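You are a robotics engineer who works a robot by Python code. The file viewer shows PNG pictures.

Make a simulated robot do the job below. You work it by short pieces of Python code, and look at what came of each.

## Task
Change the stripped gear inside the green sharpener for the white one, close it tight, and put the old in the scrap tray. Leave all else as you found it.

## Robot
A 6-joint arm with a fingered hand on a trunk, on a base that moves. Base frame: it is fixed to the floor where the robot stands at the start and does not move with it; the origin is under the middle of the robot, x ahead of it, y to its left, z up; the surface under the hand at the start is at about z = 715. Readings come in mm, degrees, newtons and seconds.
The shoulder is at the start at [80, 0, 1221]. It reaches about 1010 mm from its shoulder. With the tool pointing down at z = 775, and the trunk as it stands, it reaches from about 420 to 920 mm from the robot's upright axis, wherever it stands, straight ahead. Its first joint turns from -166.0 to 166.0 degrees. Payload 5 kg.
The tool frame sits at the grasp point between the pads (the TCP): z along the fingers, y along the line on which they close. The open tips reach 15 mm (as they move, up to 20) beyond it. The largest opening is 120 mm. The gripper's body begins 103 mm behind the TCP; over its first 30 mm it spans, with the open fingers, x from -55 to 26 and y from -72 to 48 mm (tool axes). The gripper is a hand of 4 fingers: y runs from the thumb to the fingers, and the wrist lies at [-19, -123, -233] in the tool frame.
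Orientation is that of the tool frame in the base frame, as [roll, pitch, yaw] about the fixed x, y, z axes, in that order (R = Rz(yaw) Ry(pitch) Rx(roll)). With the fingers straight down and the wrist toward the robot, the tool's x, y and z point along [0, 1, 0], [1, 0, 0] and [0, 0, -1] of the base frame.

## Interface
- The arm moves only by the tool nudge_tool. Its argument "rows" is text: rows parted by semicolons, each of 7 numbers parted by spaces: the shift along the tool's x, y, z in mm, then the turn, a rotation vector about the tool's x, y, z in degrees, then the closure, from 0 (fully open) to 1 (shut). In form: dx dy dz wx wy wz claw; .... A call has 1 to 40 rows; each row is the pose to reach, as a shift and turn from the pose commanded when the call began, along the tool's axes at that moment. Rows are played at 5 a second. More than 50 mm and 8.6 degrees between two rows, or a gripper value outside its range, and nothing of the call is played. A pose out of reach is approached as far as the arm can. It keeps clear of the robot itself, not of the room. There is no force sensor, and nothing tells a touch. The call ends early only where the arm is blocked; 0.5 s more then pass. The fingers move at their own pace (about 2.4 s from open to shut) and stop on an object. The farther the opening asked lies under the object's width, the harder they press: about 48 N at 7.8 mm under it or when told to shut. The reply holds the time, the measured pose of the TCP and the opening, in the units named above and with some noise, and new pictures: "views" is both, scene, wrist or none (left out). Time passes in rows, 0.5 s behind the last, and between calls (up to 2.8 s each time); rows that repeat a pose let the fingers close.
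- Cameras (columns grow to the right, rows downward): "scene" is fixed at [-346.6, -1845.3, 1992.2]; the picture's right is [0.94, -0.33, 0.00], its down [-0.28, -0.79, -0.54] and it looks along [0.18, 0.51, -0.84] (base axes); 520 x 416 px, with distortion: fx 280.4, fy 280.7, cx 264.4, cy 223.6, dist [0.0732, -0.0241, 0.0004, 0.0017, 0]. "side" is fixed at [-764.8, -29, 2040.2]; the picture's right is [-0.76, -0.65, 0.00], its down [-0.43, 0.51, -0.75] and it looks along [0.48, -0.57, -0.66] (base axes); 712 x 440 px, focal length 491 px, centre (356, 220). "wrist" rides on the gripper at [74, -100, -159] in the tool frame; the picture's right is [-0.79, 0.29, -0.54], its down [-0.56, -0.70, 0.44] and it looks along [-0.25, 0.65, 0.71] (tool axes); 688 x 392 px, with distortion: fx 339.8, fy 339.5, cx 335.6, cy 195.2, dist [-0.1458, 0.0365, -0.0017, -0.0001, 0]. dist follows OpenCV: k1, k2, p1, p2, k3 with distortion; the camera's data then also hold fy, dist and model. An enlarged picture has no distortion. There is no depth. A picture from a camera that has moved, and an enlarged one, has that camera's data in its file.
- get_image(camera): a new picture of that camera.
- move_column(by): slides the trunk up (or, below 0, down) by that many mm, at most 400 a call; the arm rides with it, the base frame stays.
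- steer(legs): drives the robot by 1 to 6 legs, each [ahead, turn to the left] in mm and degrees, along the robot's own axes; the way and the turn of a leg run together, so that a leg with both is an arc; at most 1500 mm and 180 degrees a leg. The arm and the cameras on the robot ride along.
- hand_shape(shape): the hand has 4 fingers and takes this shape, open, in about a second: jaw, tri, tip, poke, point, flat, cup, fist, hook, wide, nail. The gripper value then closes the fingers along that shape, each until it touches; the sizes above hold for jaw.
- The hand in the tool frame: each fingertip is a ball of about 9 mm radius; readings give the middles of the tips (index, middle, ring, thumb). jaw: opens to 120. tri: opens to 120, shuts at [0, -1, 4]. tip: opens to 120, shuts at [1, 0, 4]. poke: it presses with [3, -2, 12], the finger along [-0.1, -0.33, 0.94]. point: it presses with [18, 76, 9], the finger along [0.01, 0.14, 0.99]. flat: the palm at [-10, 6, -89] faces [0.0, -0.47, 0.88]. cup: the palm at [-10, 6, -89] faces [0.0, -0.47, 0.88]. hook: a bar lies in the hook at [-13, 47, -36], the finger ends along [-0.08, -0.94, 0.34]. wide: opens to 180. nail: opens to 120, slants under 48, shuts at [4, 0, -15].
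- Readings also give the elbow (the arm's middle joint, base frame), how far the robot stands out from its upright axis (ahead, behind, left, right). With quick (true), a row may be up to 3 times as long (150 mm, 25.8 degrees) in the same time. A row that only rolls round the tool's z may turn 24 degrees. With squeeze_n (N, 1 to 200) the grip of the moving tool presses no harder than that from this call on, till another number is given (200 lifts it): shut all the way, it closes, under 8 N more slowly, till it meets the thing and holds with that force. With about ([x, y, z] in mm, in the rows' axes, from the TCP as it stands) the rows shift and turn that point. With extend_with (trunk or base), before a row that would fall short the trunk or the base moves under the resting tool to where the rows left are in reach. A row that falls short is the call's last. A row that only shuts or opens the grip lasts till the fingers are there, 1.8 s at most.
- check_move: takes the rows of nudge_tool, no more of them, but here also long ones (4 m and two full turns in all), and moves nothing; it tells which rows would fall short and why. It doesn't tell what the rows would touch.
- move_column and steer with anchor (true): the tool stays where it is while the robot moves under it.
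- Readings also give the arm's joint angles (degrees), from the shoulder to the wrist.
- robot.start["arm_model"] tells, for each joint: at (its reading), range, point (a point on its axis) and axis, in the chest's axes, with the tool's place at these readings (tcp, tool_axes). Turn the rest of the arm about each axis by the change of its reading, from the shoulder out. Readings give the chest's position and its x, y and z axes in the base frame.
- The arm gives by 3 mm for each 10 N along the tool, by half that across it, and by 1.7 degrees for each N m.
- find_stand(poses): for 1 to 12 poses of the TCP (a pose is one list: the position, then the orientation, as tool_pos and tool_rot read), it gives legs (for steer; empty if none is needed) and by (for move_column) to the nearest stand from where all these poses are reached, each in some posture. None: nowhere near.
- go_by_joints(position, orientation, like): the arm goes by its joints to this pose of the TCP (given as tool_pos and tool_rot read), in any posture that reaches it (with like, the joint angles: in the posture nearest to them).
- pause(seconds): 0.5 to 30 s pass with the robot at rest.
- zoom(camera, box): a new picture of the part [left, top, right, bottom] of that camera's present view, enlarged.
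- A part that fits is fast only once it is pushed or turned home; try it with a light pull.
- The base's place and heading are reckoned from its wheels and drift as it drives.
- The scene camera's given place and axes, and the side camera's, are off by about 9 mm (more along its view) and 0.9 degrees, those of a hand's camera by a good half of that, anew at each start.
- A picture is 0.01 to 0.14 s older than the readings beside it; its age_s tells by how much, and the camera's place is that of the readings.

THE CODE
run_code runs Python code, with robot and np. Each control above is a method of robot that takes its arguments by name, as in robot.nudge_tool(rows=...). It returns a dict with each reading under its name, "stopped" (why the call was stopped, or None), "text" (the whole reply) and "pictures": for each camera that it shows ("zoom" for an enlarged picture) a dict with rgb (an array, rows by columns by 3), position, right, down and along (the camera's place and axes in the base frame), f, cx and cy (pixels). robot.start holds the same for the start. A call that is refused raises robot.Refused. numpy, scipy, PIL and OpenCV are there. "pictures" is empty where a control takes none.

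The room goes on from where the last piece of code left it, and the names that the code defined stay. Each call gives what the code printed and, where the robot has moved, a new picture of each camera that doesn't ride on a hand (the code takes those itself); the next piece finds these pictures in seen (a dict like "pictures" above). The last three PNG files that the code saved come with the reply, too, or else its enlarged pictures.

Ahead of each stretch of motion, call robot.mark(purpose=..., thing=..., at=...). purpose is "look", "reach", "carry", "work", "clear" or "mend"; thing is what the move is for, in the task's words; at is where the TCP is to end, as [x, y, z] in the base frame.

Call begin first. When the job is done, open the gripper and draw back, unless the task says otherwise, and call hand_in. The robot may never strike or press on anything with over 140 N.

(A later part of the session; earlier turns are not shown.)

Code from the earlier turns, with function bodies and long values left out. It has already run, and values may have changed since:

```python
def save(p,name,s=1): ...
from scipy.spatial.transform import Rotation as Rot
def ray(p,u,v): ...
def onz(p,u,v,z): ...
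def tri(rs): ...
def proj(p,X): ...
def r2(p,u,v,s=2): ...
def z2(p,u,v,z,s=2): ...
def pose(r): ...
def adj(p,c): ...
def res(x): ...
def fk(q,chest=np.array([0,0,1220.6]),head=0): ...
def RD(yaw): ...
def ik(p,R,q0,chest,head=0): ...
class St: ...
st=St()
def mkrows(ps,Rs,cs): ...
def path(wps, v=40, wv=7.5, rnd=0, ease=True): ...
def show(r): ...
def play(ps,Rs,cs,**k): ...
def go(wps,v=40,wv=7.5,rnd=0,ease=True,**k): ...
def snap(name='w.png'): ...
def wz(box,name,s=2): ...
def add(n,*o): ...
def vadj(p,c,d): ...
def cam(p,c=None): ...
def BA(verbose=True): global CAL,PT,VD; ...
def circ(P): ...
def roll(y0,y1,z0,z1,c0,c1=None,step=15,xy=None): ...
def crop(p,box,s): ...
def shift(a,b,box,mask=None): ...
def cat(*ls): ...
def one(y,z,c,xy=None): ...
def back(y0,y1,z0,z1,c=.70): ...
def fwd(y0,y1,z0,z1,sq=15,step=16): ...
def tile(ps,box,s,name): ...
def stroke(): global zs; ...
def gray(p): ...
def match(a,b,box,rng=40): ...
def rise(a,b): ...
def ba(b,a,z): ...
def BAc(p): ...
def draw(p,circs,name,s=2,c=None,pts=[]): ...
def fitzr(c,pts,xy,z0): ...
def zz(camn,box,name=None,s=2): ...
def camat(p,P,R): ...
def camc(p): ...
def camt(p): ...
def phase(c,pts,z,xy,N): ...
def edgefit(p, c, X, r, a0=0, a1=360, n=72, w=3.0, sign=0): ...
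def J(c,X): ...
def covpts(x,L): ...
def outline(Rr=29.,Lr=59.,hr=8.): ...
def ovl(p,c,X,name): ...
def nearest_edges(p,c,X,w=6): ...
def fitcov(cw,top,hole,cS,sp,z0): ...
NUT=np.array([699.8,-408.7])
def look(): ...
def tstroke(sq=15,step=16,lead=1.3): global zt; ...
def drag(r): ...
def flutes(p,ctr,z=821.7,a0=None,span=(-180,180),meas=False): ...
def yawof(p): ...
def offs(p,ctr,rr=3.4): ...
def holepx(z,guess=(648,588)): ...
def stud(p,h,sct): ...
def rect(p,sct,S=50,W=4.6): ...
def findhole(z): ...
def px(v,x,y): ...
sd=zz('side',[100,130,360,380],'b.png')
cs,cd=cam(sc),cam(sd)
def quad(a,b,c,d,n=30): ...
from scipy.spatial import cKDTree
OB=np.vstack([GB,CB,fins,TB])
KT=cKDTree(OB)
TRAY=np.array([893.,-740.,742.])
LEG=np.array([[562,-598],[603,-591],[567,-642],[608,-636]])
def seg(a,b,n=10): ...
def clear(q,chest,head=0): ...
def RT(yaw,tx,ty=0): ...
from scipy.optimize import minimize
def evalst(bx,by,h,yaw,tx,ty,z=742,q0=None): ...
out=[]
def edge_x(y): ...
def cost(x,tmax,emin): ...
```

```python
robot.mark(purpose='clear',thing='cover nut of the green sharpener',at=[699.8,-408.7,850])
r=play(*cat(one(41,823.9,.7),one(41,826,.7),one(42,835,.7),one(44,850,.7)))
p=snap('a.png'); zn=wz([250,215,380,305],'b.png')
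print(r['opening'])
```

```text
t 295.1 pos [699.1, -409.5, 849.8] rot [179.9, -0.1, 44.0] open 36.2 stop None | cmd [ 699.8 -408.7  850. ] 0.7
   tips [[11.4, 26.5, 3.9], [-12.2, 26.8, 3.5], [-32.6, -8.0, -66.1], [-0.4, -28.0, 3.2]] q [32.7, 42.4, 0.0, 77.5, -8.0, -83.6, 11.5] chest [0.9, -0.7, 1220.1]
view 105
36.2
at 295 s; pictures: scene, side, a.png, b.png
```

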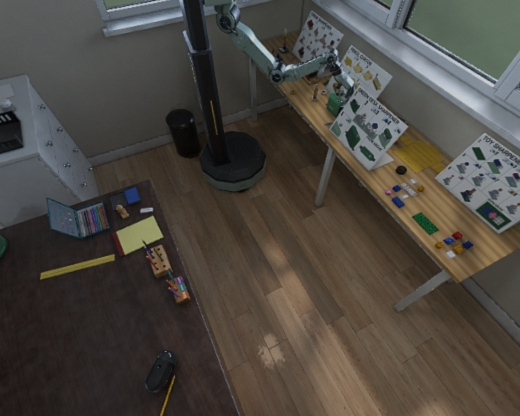

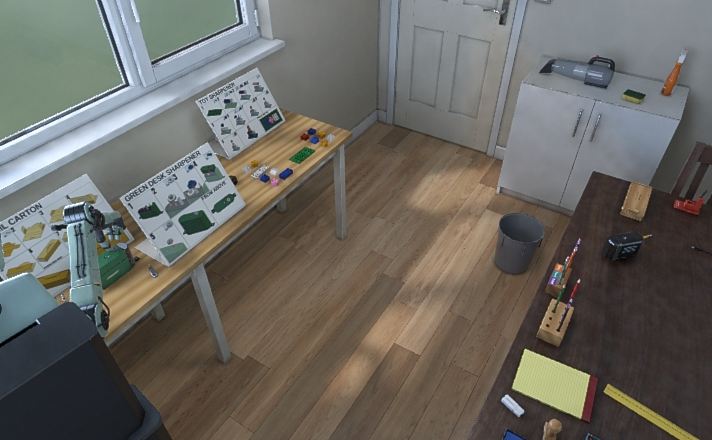

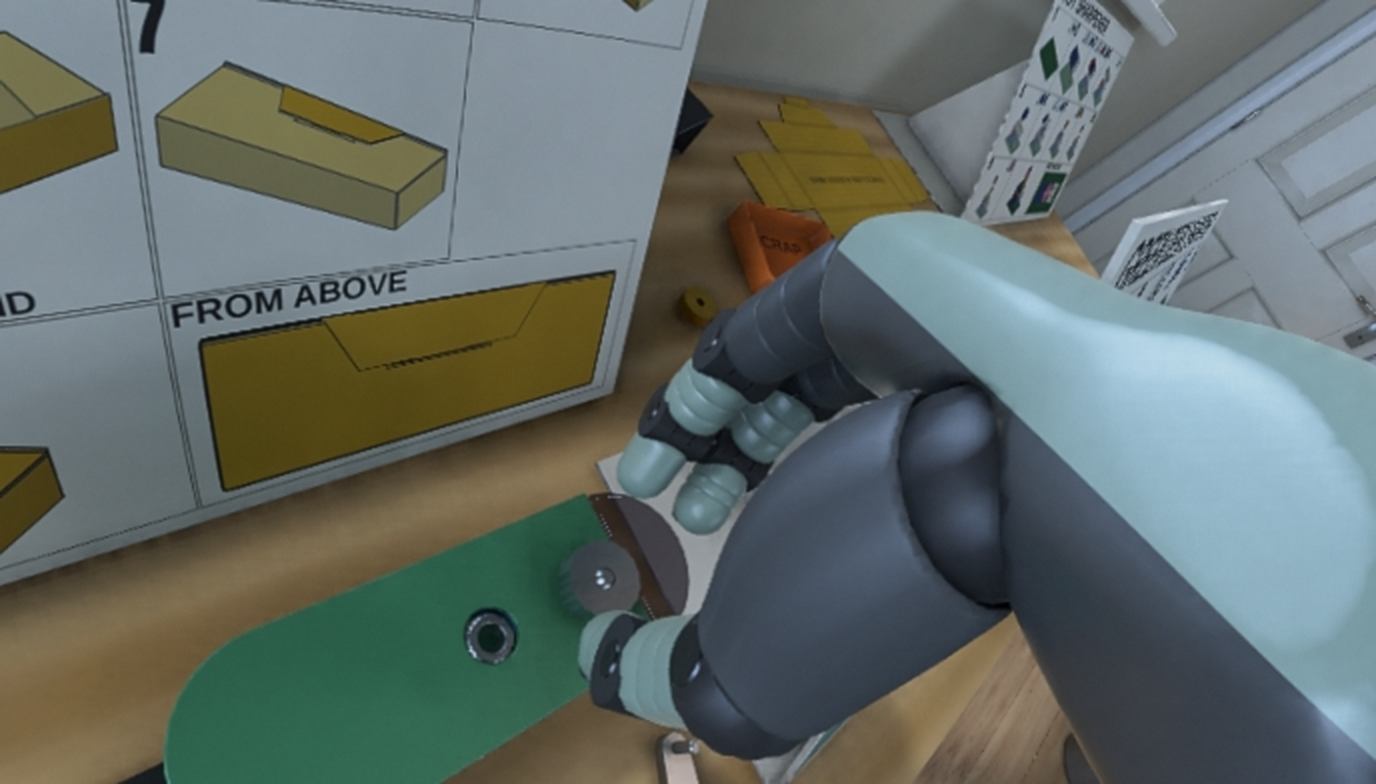

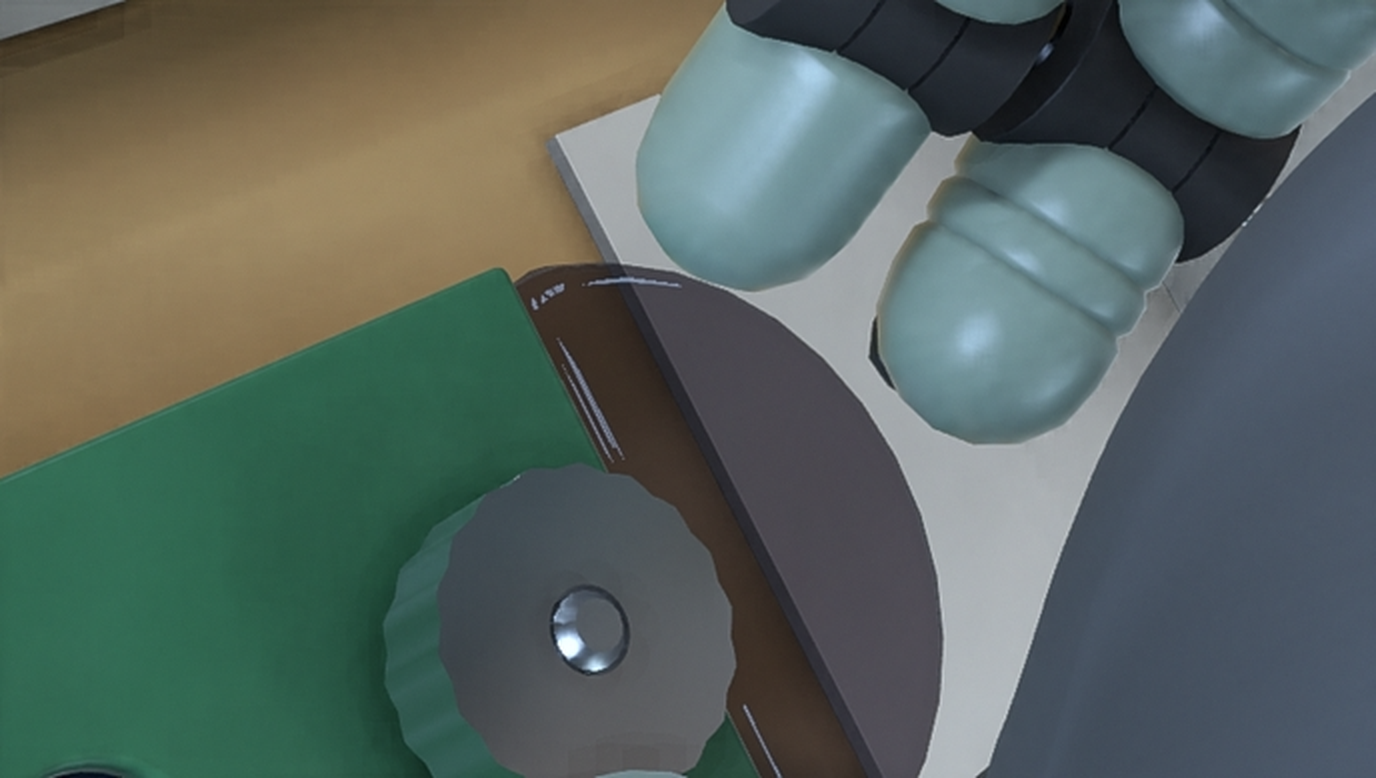

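```python
print(flutes(zn,(590,630),span=(44,100)),stud(zn,(590,630),(601,626)))
robot.mark(purpose='reach',thing='stripped gear',at=[498.3,-61.3,738])
r=go([((672,-370,882),52,.72),((560,-190,880),76,.75),((500,-68,815),88,.75),((498.3,-61.3,768),88,.75)],v=[36,46,42,26],rnd=2)
p=snap('a.png'); zg=wz([235,215,385,335],'b.png')
draw(zg,[(498.3,-61.3,737.8,2.5),(498.3,-61.3,737.8,7)],'b.png',c=camc(zg))
```

```text
(0.7, 0.2, 0.04) (np.float64(3.33), np.float64(2.06), 1.275)
t 298.4 pos [497.6, -62.4, 768.3] rot [179.9, -0.1, 88.3] open 28.8 stop None | cmd [498.3 -61.3 768. ] 0.75
   tips [[11.0, 24.3, 5.0], [-11.4, 24.3, 5.8], [-32.8, -7.8, -64.5], [-0.5, -25.3, 3.6]] q [14.7, -3.0, 0.0, 132.9, 7.8, -93.4, -9.9] chest [0.8, -0.5, 1220.1]
view 106
at 298 s; pictures: scene, side, a.png, b.png
```

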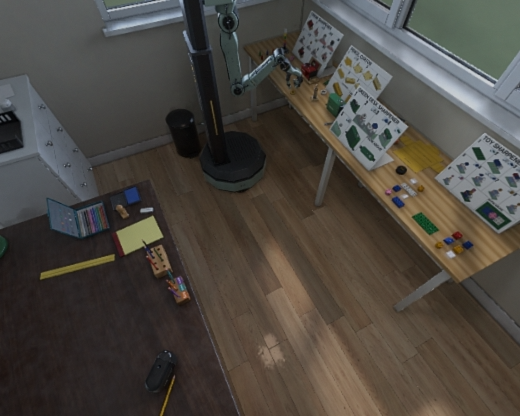

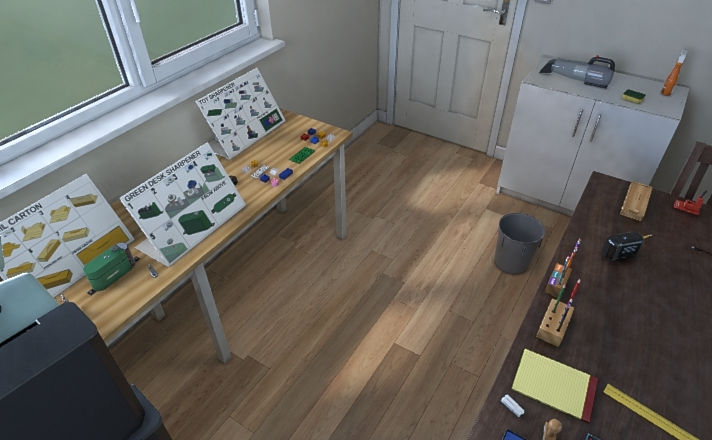

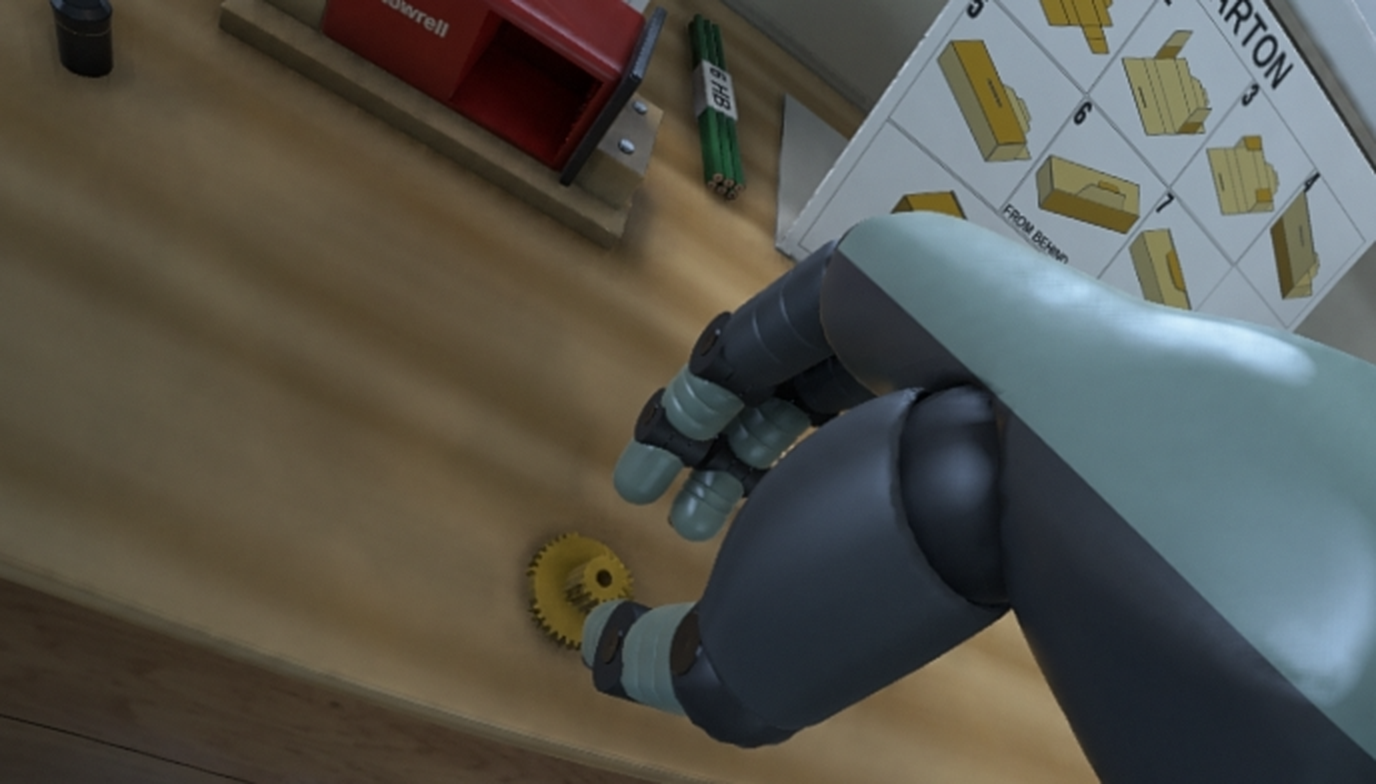

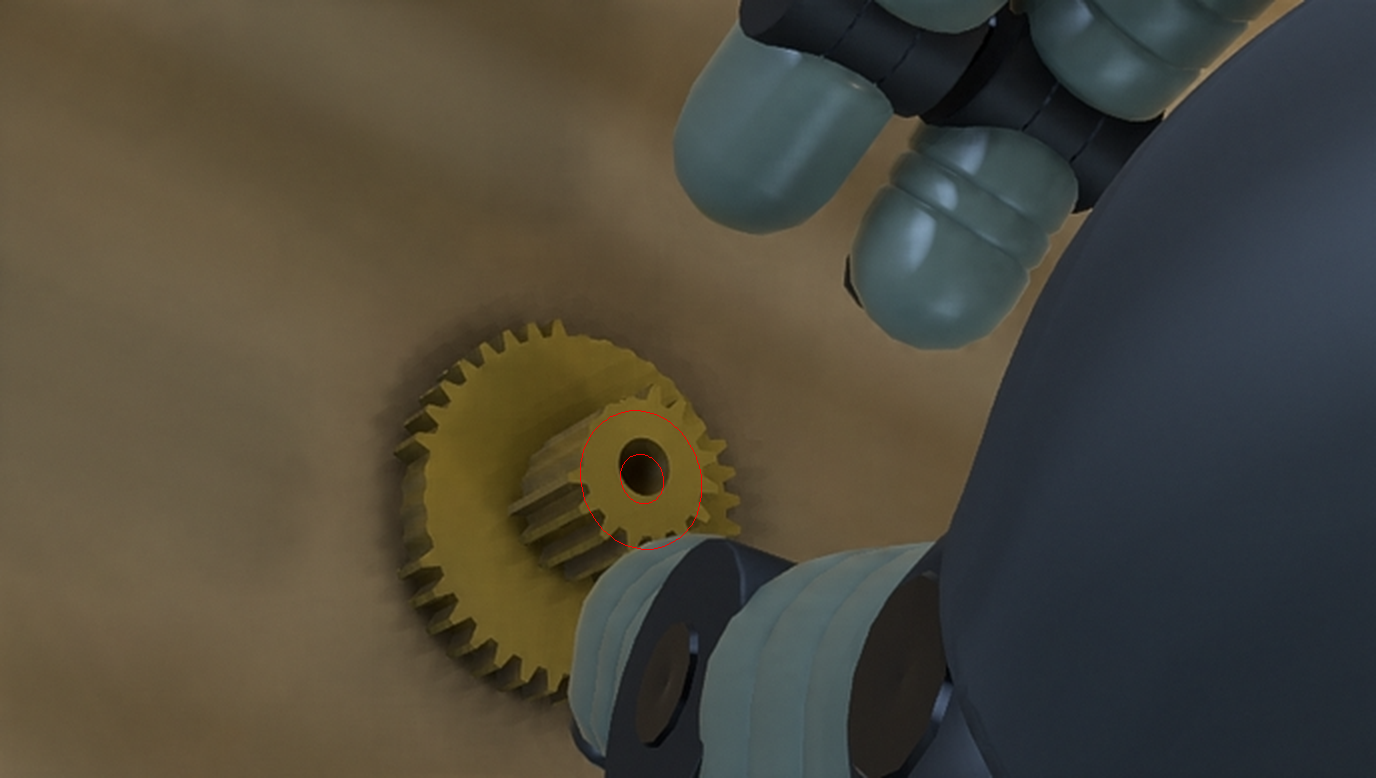

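```python
G=z2(camc(zg),644,467,737.8);print(G)
g=np.r_[G[:2],737.5]
ps,Rs,cs_=path([(g,88,.75)],v=12)
r=play(ps+[g,g,g],Rs+[RD(88)]*3,cs_+[.86,1.,1.],squeeze_n=10)
p=snap(None); zg=wz([255,215,385,315],'b.png')
```

```text
[499.5 -61.  737.8]
t 301.9 pos [499.4, -61.5, 737.9] rot [179.8, -0.1, 88.3] open 7.4 stop None | cmd [499.5 -61.  737.5] 1.0
   tips [[10.9, 8.9, 3.8], [-11.2, 12.2, 3.8], [-32.7, -7.0, -73.6], [-0.5, -12.4, 3.0]] q [14.6, -5.3, 0.0, 129.4, 7.7, -87.6, -10.6] chest [0.9, -0.6, 1220.1]
view 107
at 302 s; pictures: scene, side, b.png
```

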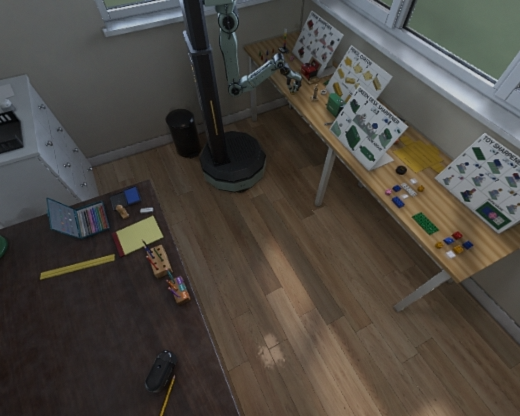

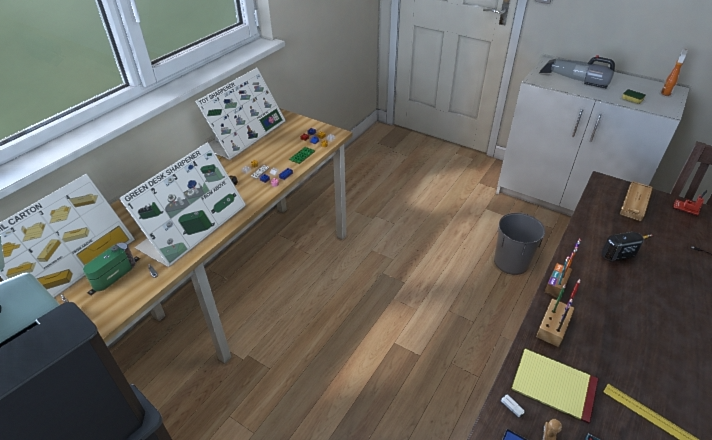

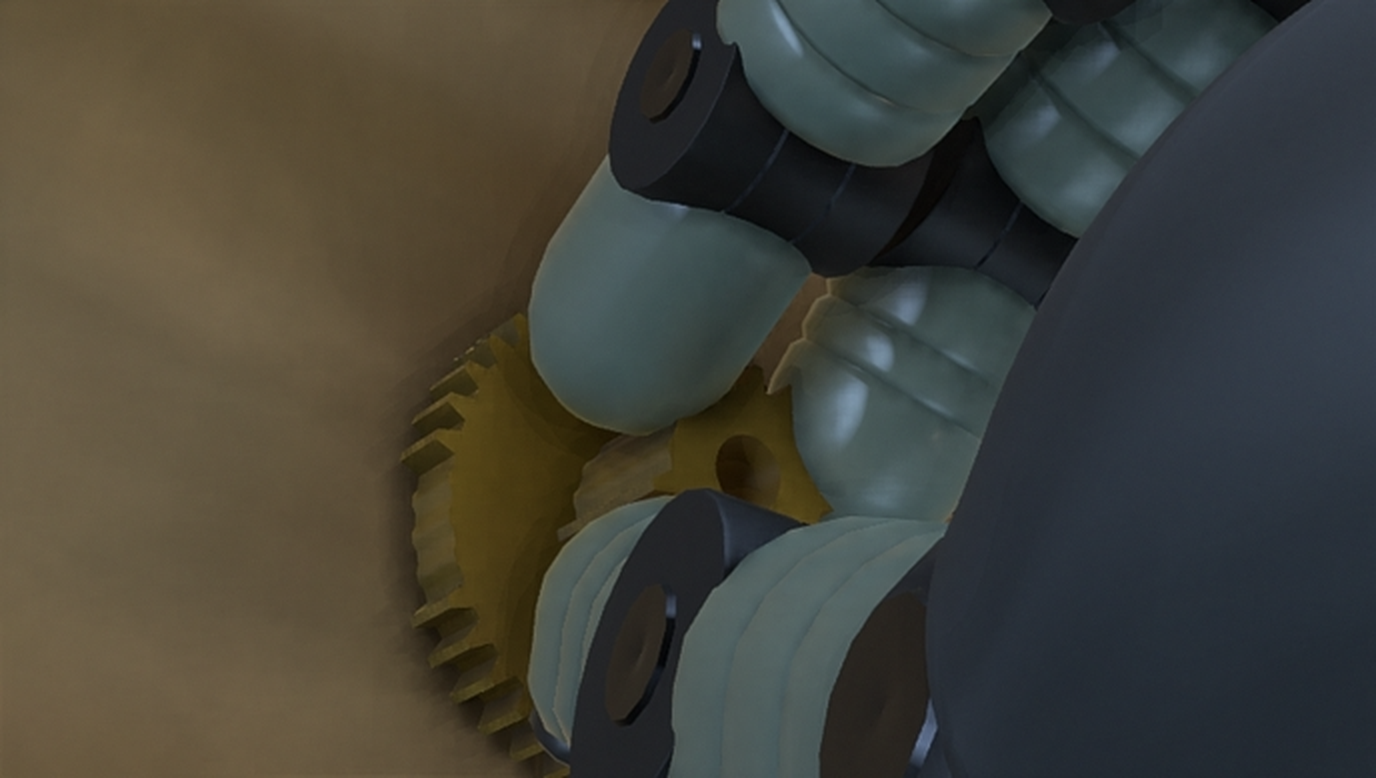

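```python
def simpath(ps,Rs,ch,hd,q):
    o=[]
    for p_,R_ in zip(ps,Rs):
        q,e=ik(p_,R_,q,ch,hd);c=clear(q,ch,hd);c['gear']=KT.query(p_+R_@[0,0,15])[0]-22
        print(np.round(p_),q.round(),round(e,1),{k:round(v) for k,v in c.items()})
    return q
BX,BY,H=405,-228,245;hd=np.degrees(np.arctan2(BY,BX));print(hd,np.hypot(BX,BY))
q=ik(np.array([499.5,-61,825]),RD(88),st.r['joint angles'],np.array([0,0,1220.6]))[0];print(q.round())
for t in np.linspace(0,1,5): print({k:round(v) for k,v in clear(q,np.array([BX*t,BY*t,1220.6+H]),hd).items()})
ch=np.array([BX,BY,1220.6+H]);p0,R0,_=fk(q,ch,hd);print(p0)
keep=(st.p,st.R);st.p,st.R=p0,R0
RF=RT(-12,7,-4)
ps,Rs,cs_=path([((880,-690,1030),RT(5,5,-3),1.),((893,-735,930),RF,1.),((893,-740,800),RF,1.),((893,-740,745),RF,1.)],v=[36,40,36,18],rnd=2)
st.p,st.R=keep
simpath(ps,Rs,ch,hd,q)
```

```text
-29.377899737289106 464.7676839023987
[  14.    3.    0.  138.    8. -105.   -8.]
{'upper': 650, 'fore': 545, 'wrist': 413, 'hand': 342, 'cam': 508}
{'upper': 544, 'fore': 451, 'wrist': 313, 'hand': 245, 'cam': 411}
{'upper': 437, 'fore': 359, 'wrist': 227, 'hand': 156, 'cam': 324}
{'upper': 330, 'fore': 266, 'wrist': 171, 'hand': 123, 'cam': 258}
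{'upper': 224, 'fore': 168, 'wrist': 168, 'hand': 126, 'cam': 230}
[ 810.3 -526.2 1070. ]
[ 817. -541. 1066.] [  14.    5.    0.  136.    5. -104.   -6.] 0.0 {'upper': 215, 'fore': 160, 'wrist': 166, 'hand': 125, 'cam': 225, 'gear': 87}
[ 824. -559. 1062.] [  13.    7.    0.  132.    0. -103.   -0.] 0.0 {'upper': 204, 'fore': 149, 'wrist': 164, 'hand': 123, 'cam': 224, 'gear': 88}
[ 833. -580. 1057.] [  12.    9.    0.  129.   -5. -103.    5.] 0.0 {'upper': 190, 'fore': 137, 'wrist': 162, 'hand': 123, 'cam': 226, 'gear': 90}
[ 843. -602. 1052.] [  11.   12.    0.  124.  -10. -102.   10.] 0.0 {'upper': 175, 'fore': 126, 'wrist': 160, 'hand': 123, 'cam': 216, 'gear': 93}
[ 852. -624. 1046.] [  11.   14.    0.  119.  -14. -102.   16.] 0.0 {'upper': 161, 'fore': 115, 'wrist': 159, 'hand': 124, 'cam': 204, 'gear': 96}
[ 861. -645. 1041.] [  10.   17.    0.  114.  -18. -102.   22.] 0.0 {'upper': 147, 'fore': 107, 'wrist': 159, 'hand': 127, 'cam': 196, 'gear': 99}
[ 870. -666. 1034.] [  10.   20.    0.  107.  -21. -102.   28.] 0.0 {'upper': 135, 'fore': 102, 'wrist': 158, 'hand': 130, 'cam': 192, 'gear': 103}
[ 878. -686. 1020.] [  10.   23.    0.  101.  -24. -101.   35.] 0.0 {'upper': 127, 'fore': 98, 'wrist': 152, 'hand': 122, 'cam': 188, 'gear': 104}
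[ 884. -704.  996.] [ 10.  25.   0.  93. -26. -98.  41.] 0.0 {'upper': 123, 'fore': 91, 'wrist': 136, 'hand': 100, 'cam': 182, 'gear': 106}
[ 888. -719.  963.] [ 11.  27.   0.  84. -27. -95.  48.] 0.0 {'upper': 120, 'fore': 83, 'wrist': 117, 'hand': 73, 'cam': 176, 'gear': 113}
[ 891. -730.  929.] [ 11.  29.   0.  75. -28. -92.  56.] 0.0 {'upper': 118, 'fore': 77, 'wrist': 101, 'hand': 54, 'cam': 175, 'gear': 126}
[ 893. -735.  895.] [ 11.  29.   0.  69. -28. -87.  59.] 0.0 {'upper': 118, 'fore': 66, 'wrist': 89, 'hand': 56, 'cam': 164, 'gear': 144}
[ 893. -738.  861.] [ 12.  30.   0.  63. -28. -81.  61.] 0.0 {'upper': 118, 'fore': 56, 'wrist': 83, 'hand': 56, 'cam': 152, 'gear': 151}
[ 893. -739.  829.] [ 12.  31.   0.  56. -29. -76.  64.] 0.0 {'upper': 118, 'fore': 48, 'wrist': 86, 'hand': 55, 'cam': 141, 'gear': 140}
[ 893. -740.  802.] [ 12.  32.   0.  49. -29. -71.  67.] 0.0 {'upper': 119, 'fore': 44, 'wrist': 93, 'hand': 63, 'cam': 136, 'gear': 131}
[ 893. -740.  780.] [ 12.  34.   0.  42. -30. -66.  70.] 0.0 {'upper': 121, 'fore': 44, 'wrist': 99, 'hand': 74, 'cam': 135, 'gear': 125}
[ 893. -740.  764.] [ 12.  36.   0.  36. -32. -63.  72.] 0.0 {'upper': 125, 'fore': 46, 'wrist': 101, 'hand': 72, 'cam': 136, 'gear': 120}
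[ 893. -740.  753.] [ 12.  38.   0.  29. -33. -59.  75.] 0.0 {'upper': 131, 'fore': 50, 'wrist': 98, 'hand': 68, 'cam': 137, 'gear': 118}
[ 893. -740.  745.] [ 12.  40.   0.  23. -34. -56.  77.] 0.0 {'upper': 139, 'fore': 57, 'wrist': 97, 'hand': 66, 'cam': 138, 'gear': 117}
at 302 s; pictures: none, as the robot has not moved
```

```python
robot.mark(purpose='carry',thing='stripped gear to the scrap tray',at=[893,-740,745])
r=go([((499.5,-61,752),88,1.),((499.5,-61,825),88,1.)],v=[10,32])
r=robot.move_column(by=240); print(r['text']); st.r=r; st.p=st.p+[0,0,240]
p=snap('a.png'); zg=wz([255,215,385,315],'b.png')
```

```text
t 303.5 pos [498.6, -61.3, 825.4] rot [180.0, -0.1, 88.3] open 7.4 stop None | cmd [499.5 -61.  825. ] 1.0
   tips [[10.9, 8.9, 3.8], [-11.8, 12.8, 4.6], [-33.0, -4.5, -77.8], [-0.5, -12.4, 3.0]] q [14.7, 3.3, 0.0, 138.0, 8.0, -104.7, -8.2] chest [0.9, -0.5, 1220.1]
time_s: 307.0
tool_pos: [498.8, -61.3, 1063.7]
tool_rot: [180.0, -0.1, 88.2]
opening: 7.4
shape: tri
fingertips: [[10.9, 8.9, 3.8], [-11.8, 12.8, 4.6], [-33.0, -4.5, -77.8], [-0.5, -12.4, 3.0]]
joint angles: [14.7, 3.3, 0.0, 138.0, 8.0, -104.8, -8.2]
elbow: [138.6, -15.8, 1056.7]
trunk travel left (down, up): [-740.0, 100.0]
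robot x, y, heading: [-1.2, 0.3, 0.3]
stands out: [560.0, 296.0, 338.0, 338.0]
chest position: [0.7, -0.2, 1460.1]
chest axes: [[1.0, 0.0, -0.0002], [0.0, 1.0, 0.0001], [0.0002, -0.0001, 1.0]]
view 108
at 307 s; pictures: scene, side, a.png, b.png
```

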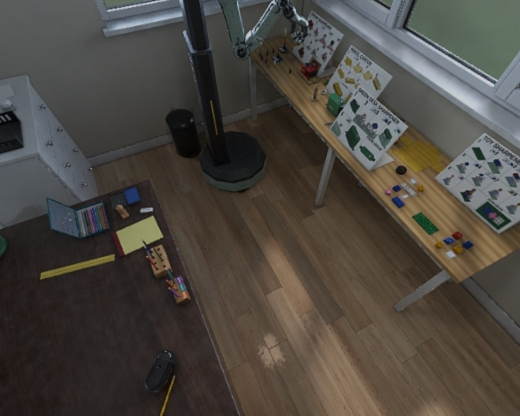

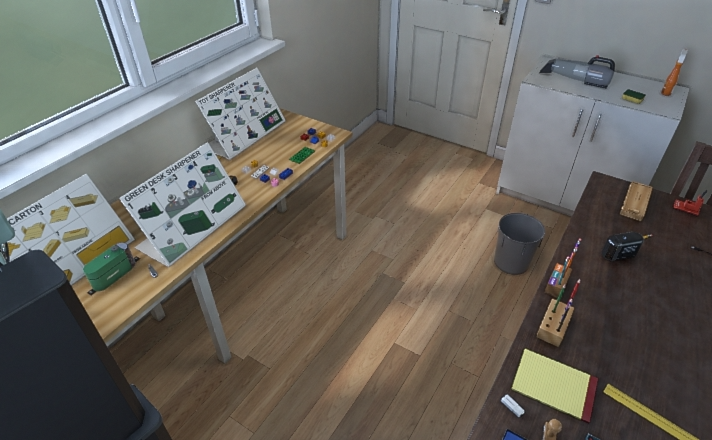

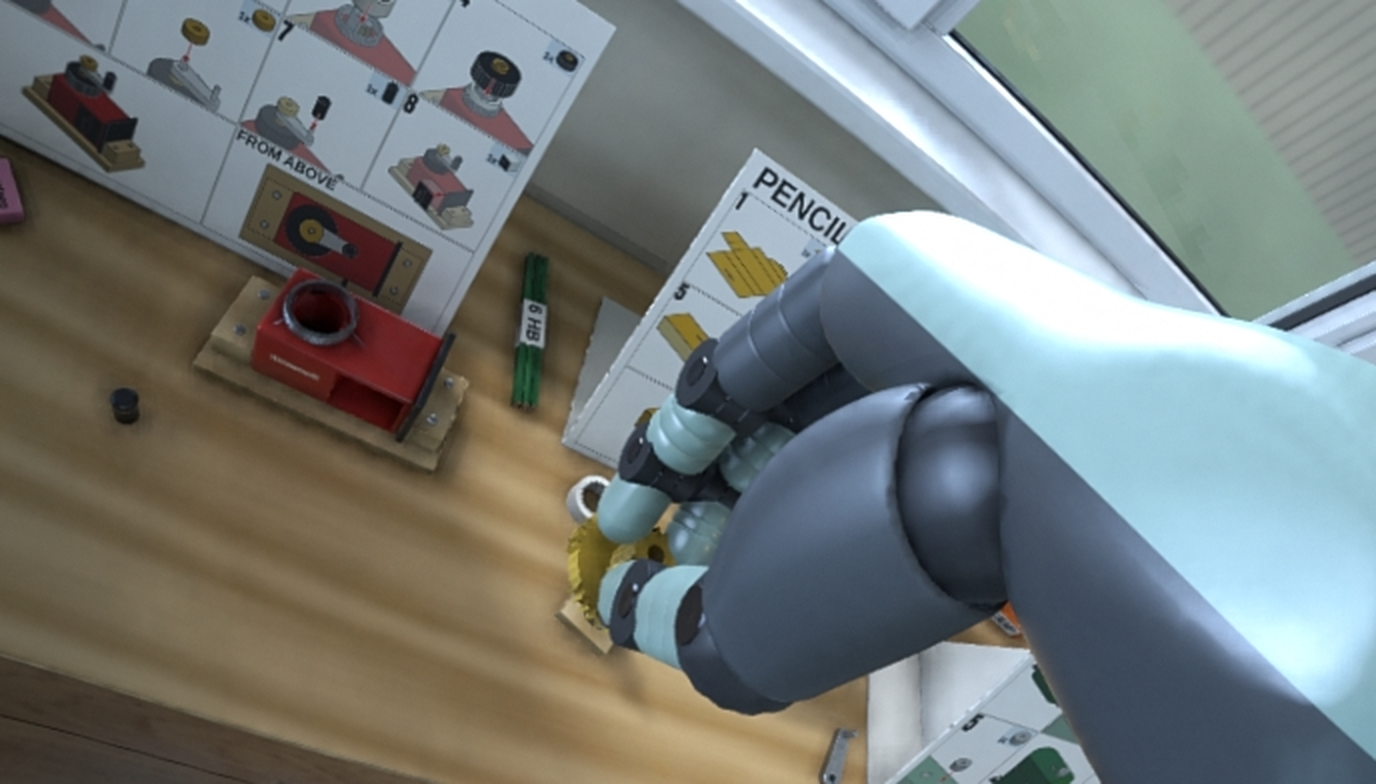

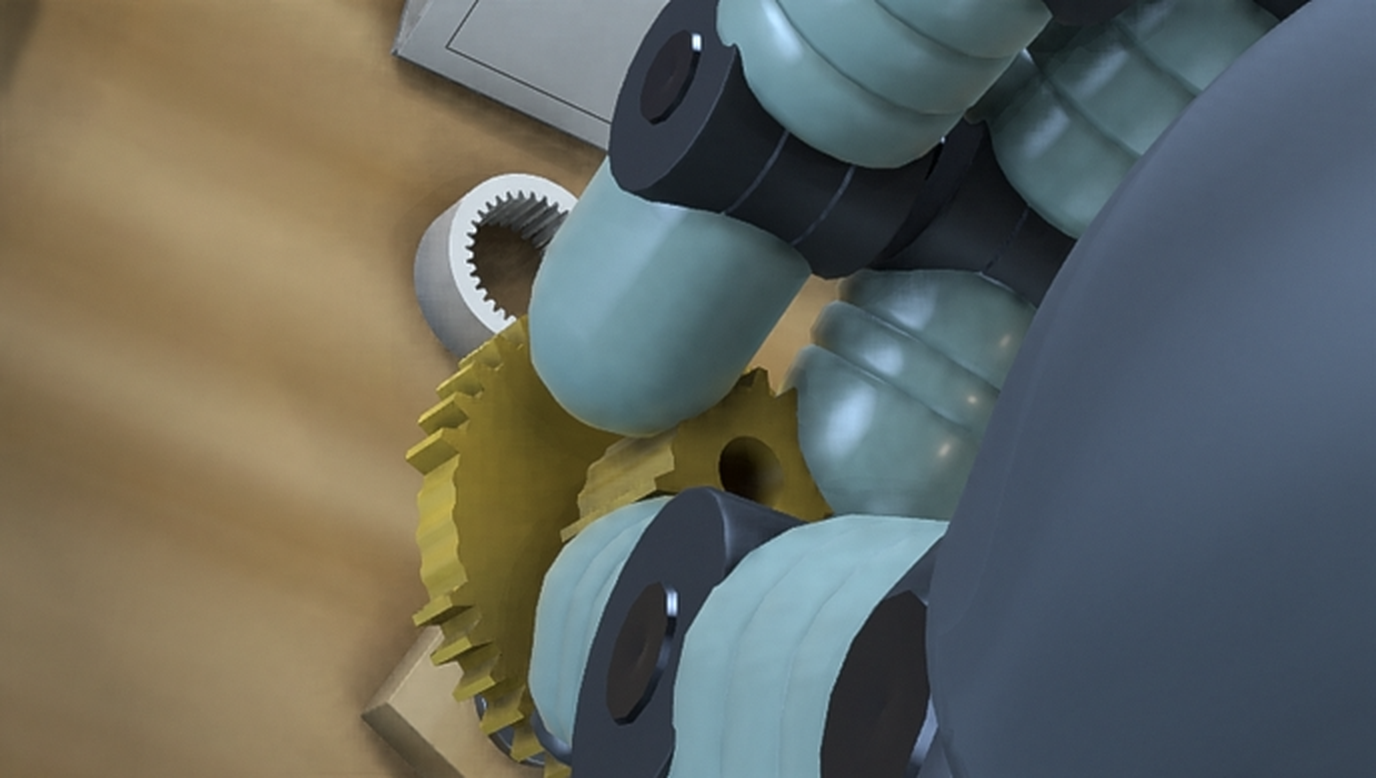

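```python
r=robot.steer(legs=[[0,-28.8],[472,0]]); print(r['text']); st.r=r
st.p=np.array(r['tool_pos'],float); st.R=Rot.from_euler('xyz',r['tool_rot'],degrees=True).as_matrix()
p=snap('a.png')
```

```text
time_s: 311.8
tool_pos: [829.9, -518.8, 1063.8]
tool_rot: [179.9, 0.0, 59.9]
opening: 7.5
shape: tri
fingertips: [[10.9, 8.9, 3.8], [-11.8, 12.8, 4.6], [-33.0, -4.5, -77.8], [-0.5, -12.4, 3.0]]
joint angles: [14.7, 3.3, 0.0, 138.0, 8.0, -104.8, -8.2]
elbow: [538.0, -309.1, 1052.8]
trunk travel left (down, up): [-739.0, 101.0]
robot x, y, heading: [419.7, -229.8, -28.4]
stands out: [559.0, 296.0, 338.0, 338.0]
chest position: [419.5, -227.8, 1459.5]
chest axes: [[0.8807, -0.4738, 0.0012], [0.4738, 0.8807, 0.0], [-0.0011, 0.0006, 1.0]]
view 109
at 312 s; pictures: scene, side, a.png
```

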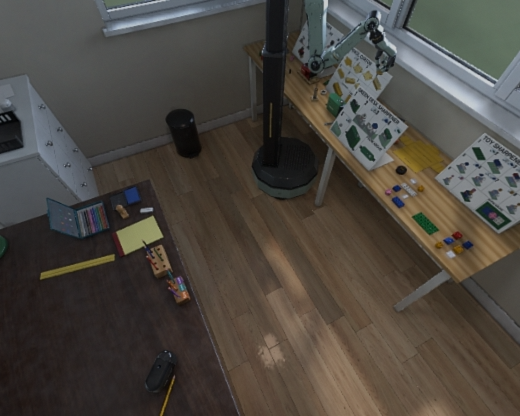

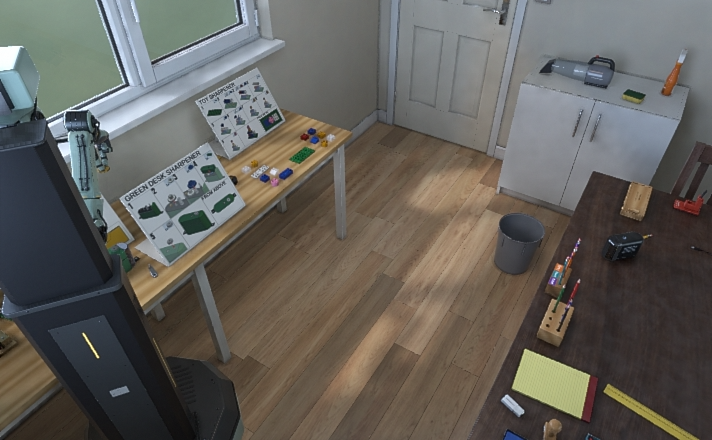

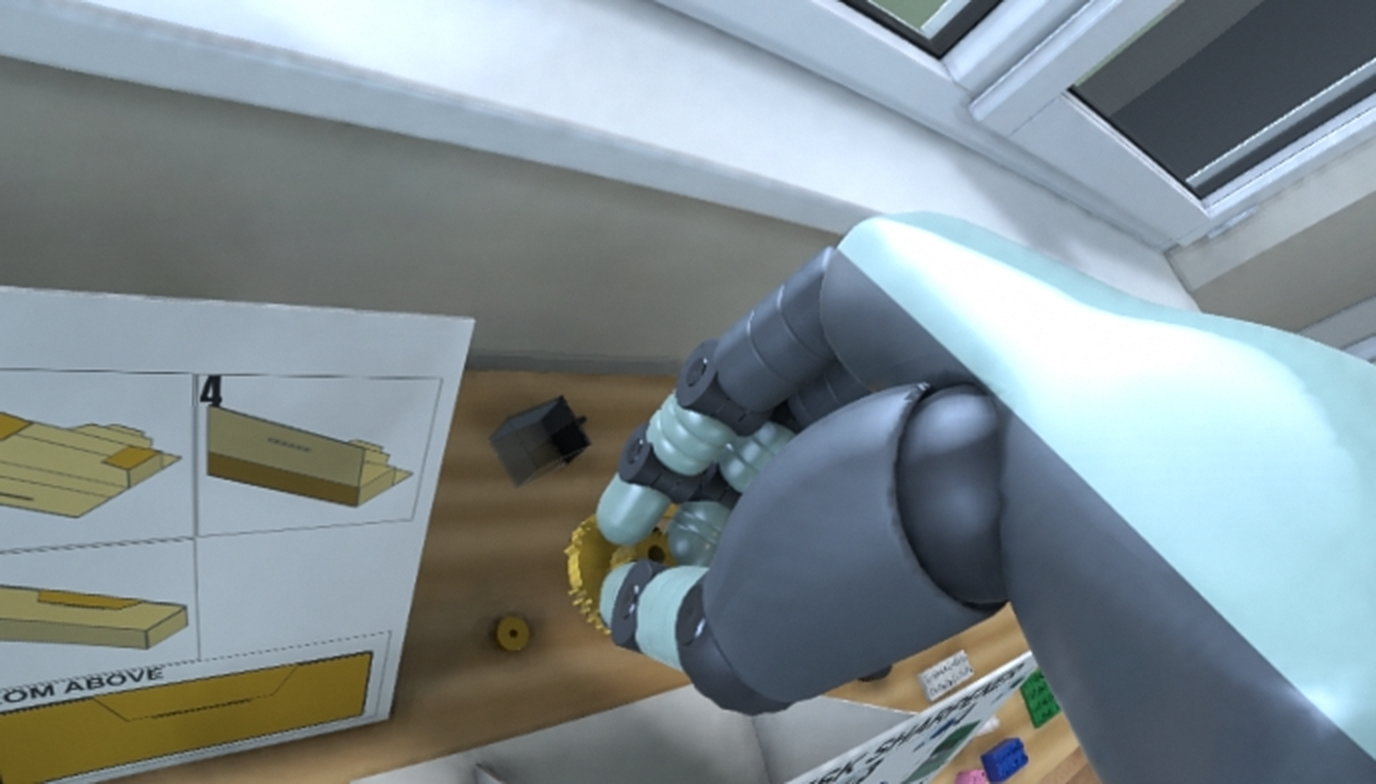

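```python
c=camc(p)
for n,u,X in [('cartonTR',(474,319),(953,-496,982)),('cartonBR',(390,720),(804,-517,719)),('nut',(513,633),(853.8,-613.7,728)),('fin',(477,765),(765.8,-583,719)),('foot',(357,781),(766,-493,719))]:
    print(n,(z2(c,*u,X[2])-X).round(1))
print('black thing',z2(c,517,486,717),z2(c,580,455,717),z2(c,490,440,760),z2(c,562,396,760))
draw(p,[],'a.png',c=c,pts=[np.array(x) for x in [(953,-496,982),(804,-517,719),(853.8,-613.7,728),(765.8,-583,719),(783,-915,981),(726,-498,982),(893,-740,720)]]+list(seg(np.array([783,-915,981.]),np.array([726,-498,982.]),30)))
s1=zz('side',[30,90,230,280],'b.png')
```

```text
cartonTR [ 5.5 -1.7  0. ]
cartonBR [ 5.8 -4.6  0. ]
nut [10.   2.7  0. ]
fin [8.5 2.7 0. ]
foot [ 7.5 -6.7  0. ]
black thing [ 986.9 -627.5  717. ] [1021.4 -691.   717. ] [1006.6 -588.8  760. ] [1055.3 -655.5  760. ]
at 312 s; pictures: a.png, b.png
```

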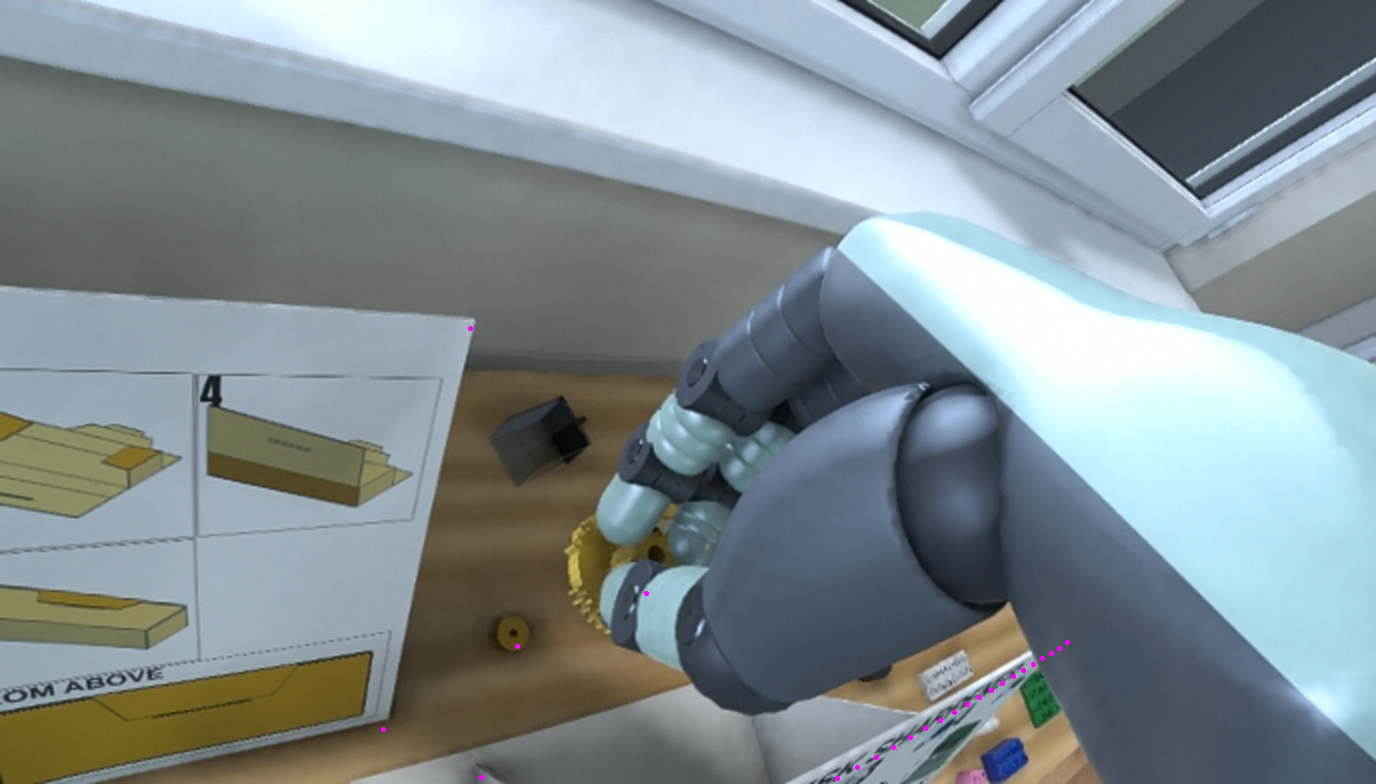

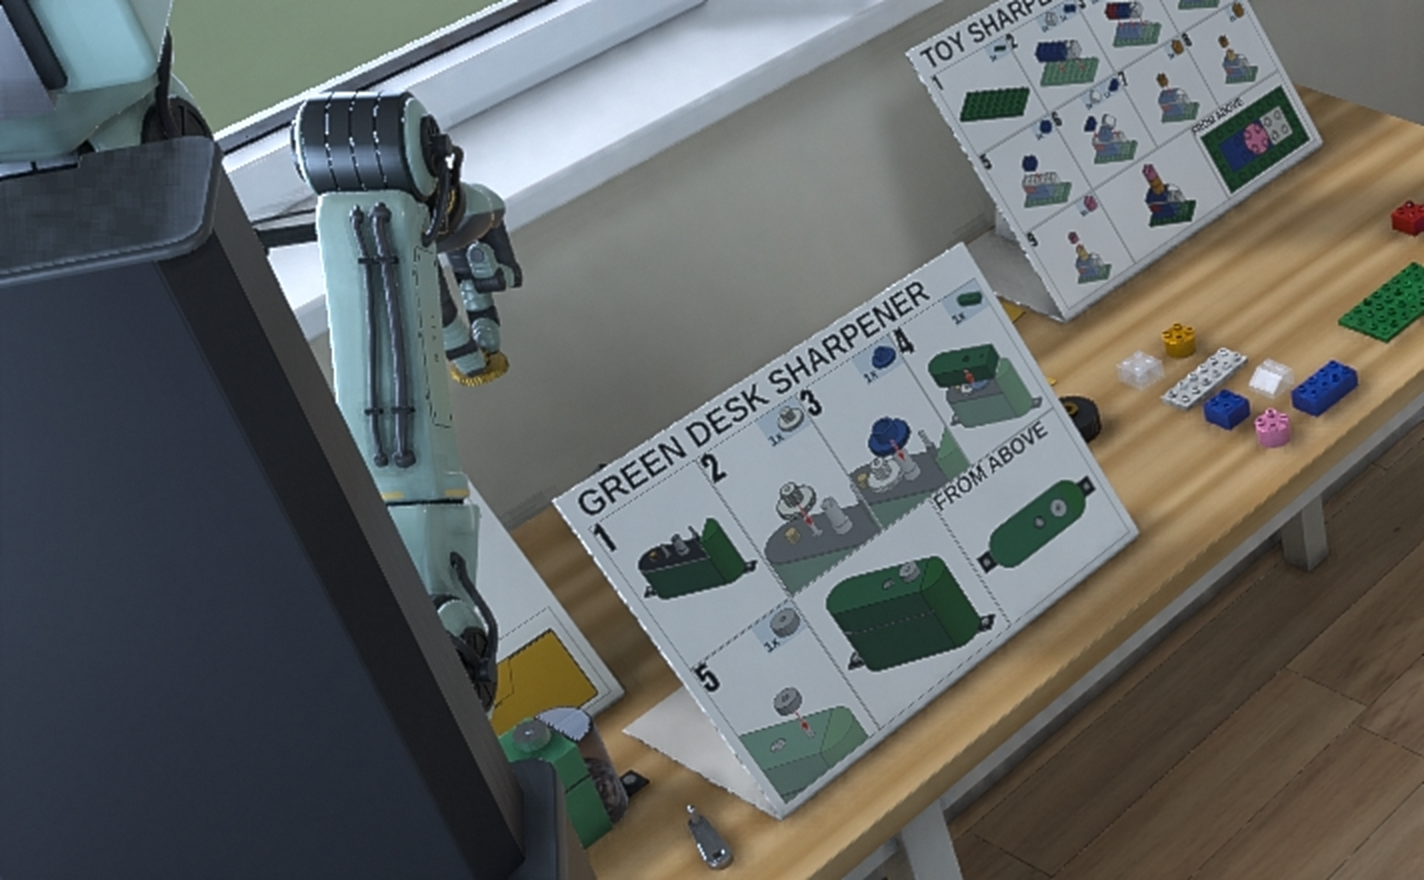

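```python
cd1=cam(s1)
o1,d1=r2(c,0,57);_,d2=r2(c,800,228);n1=np.cross(d1,d2)
SL=[]
for u in [(515,228),(935,0)]:
    o,d=r2(cd1,*u);SL.append(o+d*((o1-o)@n1)/(d@n1))
print(SL)
dirn=(SL[1]-SL[0])/np.linalg.norm(SL[1]-SL[0]);sill=np.vstack([seg(SL[0]-dirn*500,SL[0]+dirn*600,120)+[0,0,dz] for dz in (0,30)])
OB2=np.vstack([OB+[7,0,0],sill,quad((987,-627,717),(1006,-589,775),(1055,-655,775),(1021,-691,717),8)]);KT=cKDTree(OB2)
ch=np.array(r['chest position']);hd=-28.3;TR2=np.array([901,-740.])
RF=RT(-8,8,-5)
WP=[((886,-680,1035),RT(8,5,-3),1.),((901,-735,935),RF,1.),((*TR2,830),RF,1.),((*TR2,785),RF,1.)]
ps,Rs,cs_=path(WP,v=[36,40,36,24],rnd=2)
simpath(ps+[np.r_[TR2,760],np.r_[TR2,742]],Rs+[RF,RF],ch,hd,np.array(r['joint angles']))
print(robot.check_move(rows=mkrows(ps+[np.r_[TR2,760],np.r_[TR2,738]],Rs+[RF,RF],cs_+[1,1]))['text'])
```

```text
[array([1060.5, -663. , 1004.9]), array([ 1113.3, -1138.1,  1015. ])]
[ 835. -534. 1061.] [  15.    5.    0.  136.    6. -104.   -6.] 0.0 {'upper': 209, 'fore': 153, 'wrist': 164, 'hand': 123, 'cam': 224, 'gear': 94}
[ 842. -552. 1058.] [  14.    7.    0.  133.    1. -104.   -1.] 0.0 {'upper': 198, 'fore': 143, 'wrist': 163, 'hand': 123, 'cam': 224, 'gear': 95}
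[ 849. -573. 1054.] [  13.    9.    0.  129.   -4. -103.    4.] 0.0 {'upper': 184, 'fore': 132, 'wrist': 162, 'hand': 124, 'cam': 224, 'gear': 97}
[ 857. -595. 1050.] [  12.   11.    0.  125.   -9. -103.    9.] 0.0 {'upper': 169, 'fore': 121, 'wrist': 162, 'hand': 125, 'cam': 213, 'gear': 99}
[ 864. -617. 1046.] [  12.   14.    0.  121.  -13. -103.   15.] 0.0 {'upper': 155, 'fore': 111, 'wrist': 162, 'hand': 128, 'cam': 199, 'gear': 101}
[ 872. -639. 1042.] [  12.   17.    0.  115.  -17. -103.   20.] 0.0 {'upper': 141, 'fore': 104, 'wrist': 162, 'hand': 131, 'cam': 183, 'gear': 104}
[ 879. -661. 1035.] [  12.   20.    0.  110.  -21. -103.   26.] 0.0 {'upper': 129, 'fore': 98, 'wrist': 161, 'hand': 133, 'cam': 165, 'gear': 106}
[ 886. -681. 1021.] [  12.   23.    0.  103.  -23. -102.   32.] 0.0 {'upper': 121, 'fore': 93, 'wrist': 153, 'hand': 125, 'cam': 143, 'gear': 106}
[ 891. -700.  996.] [ 12.  25.   0.  95. -25. -99.  38.] 0.0 {'upper': 116, 'fore': 87, 'wrist': 138, 'hand': 104, 'cam': 116, 'gear': 107}
[ 896. -717.  965.] [ 13.  27.   0.  87. -26. -96.  44.] 0.0 {'upper': 112, 'fore': 80, 'wrist': 120, 'hand': 78, 'cam': 84, 'gear': 113}
[ 899. -729.  932.] [ 13.  29.   0.  78. -26. -93.  50.] 0.0 {'upper': 111, 'fore': 74, 'wrist': 104, 'hand': 60, 'cam': 53, 'gear': 126}
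[ 901. -736.  898.] [ 14.  29.   0.  72. -26. -87.  52.] 0.0 {'upper': 111, 'fore': 63, 'wrist': 91, 'hand': 62, 'cam': 33, 'gear': 142}
[ 901. -738.  865.] [ 14.  29.   0.  66. -27. -82.  55.] 0.0 {'upper': 110, 'fore': 52, 'wrist': 85, 'hand': 62, 'cam': 15, 'gear': 153}
[ 901. -739.  835.] [ 14.  30.   0.  60. -27. -77.  57.] 0.0 {'upper': 110, 'fore': 44, 'wrist': 86, 'hand': 63, 'cam': 2, 'gear': 142}
[ 901. -740.  812.] [ 14.  30.   0.  55. -27. -73.  59.] 0.0 {'upper': 110, 'fore': 39, 'wrist': 86, 'hand': 67, 'cam': 3, 'gear': 130}
[ 901. -740.  796.] [ 14.  31.   0.  51. -28. -70.  61.] 0.0 {'upper': 111, 'fore': 36, 'wrist': 84, 'hand': 74, 'cam': 2, 'gear': 122}
[ 901. -740.  785.] [ 14.  32.   0.  48. -28. -68.  62.] 0.0 {'upper': 111, 'fore': 35, 'wrist': 83, 'hand': 79, 'cam': 5, 'gear': 117}
[ 901. -740.  760.] [ 14.  34.   0.  39. -30. -63.  66.] 0.0 {'upper': 114, 'fore': 35, 'wrist': 83, 'hand': 74, 'cam': 20, 'gear': 110}
[ 901. -740.  742.] [ 14.  37.   0.  30. -31. -58.  69.] 0.0 {'upper': 121, 'fore': 41, 'wrist': 84, 'hand': 67, 'cam': 34, 'gear': 107}
every row is in reach
fingertips at the last pose, as now bent (base frame): [[911.0, -749.0, 732.0], [888.0, -749.0, 734.0], [875.0, -742.0, 819.0], [904.0, -727.0, 737.0]]
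at 312 s; pictures: scene, side
```

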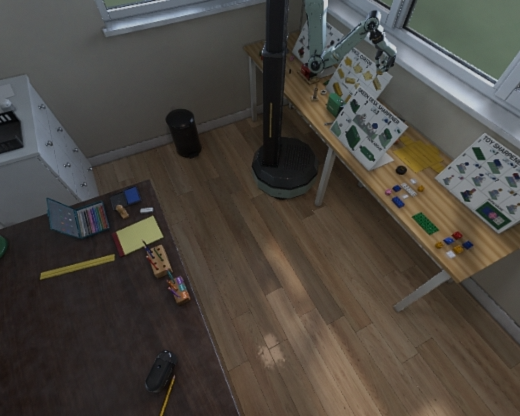

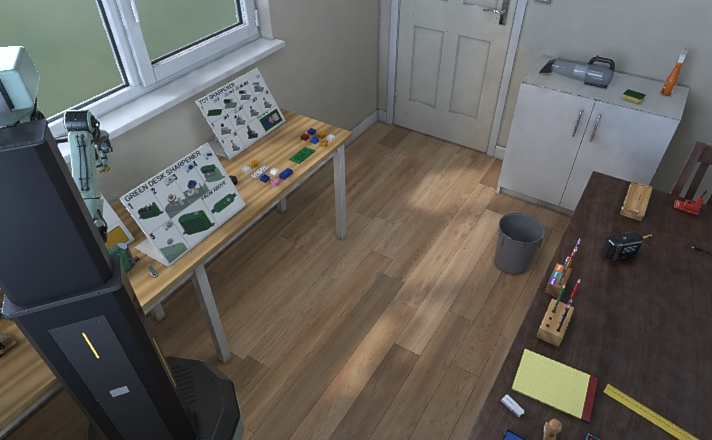

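```python
s2=zz('scene',[340,0,420,80],None); s3=zz('side',[50,100,130,170],None)
pts=[st.p+st.R@np.array(v) for v in [(74,-100,-159),(90,-135,-195),(-19,-123,-233),(0,0,0)]]
draw(s2,[],'a.png',c=cam(s2),pts=[q_-[7,0,0] for q_ in pts]); draw(s3,[],'b.png',c=cam(s3),pts=[q_-[7,0,0] for q_ in pts])
draw(sd,[],'c.png',c=cd,pts=[np.r_[NUT,823.9]+RD(41)@np.array(v) for v in [(74,-100,-159),(90,-135,-195),(-19,-123,-233),(0,0,0)]]+list(sill[::3]-[7,0,0]))
```

```text
at 312 s; pictures: a.png, b.png, c.png
```

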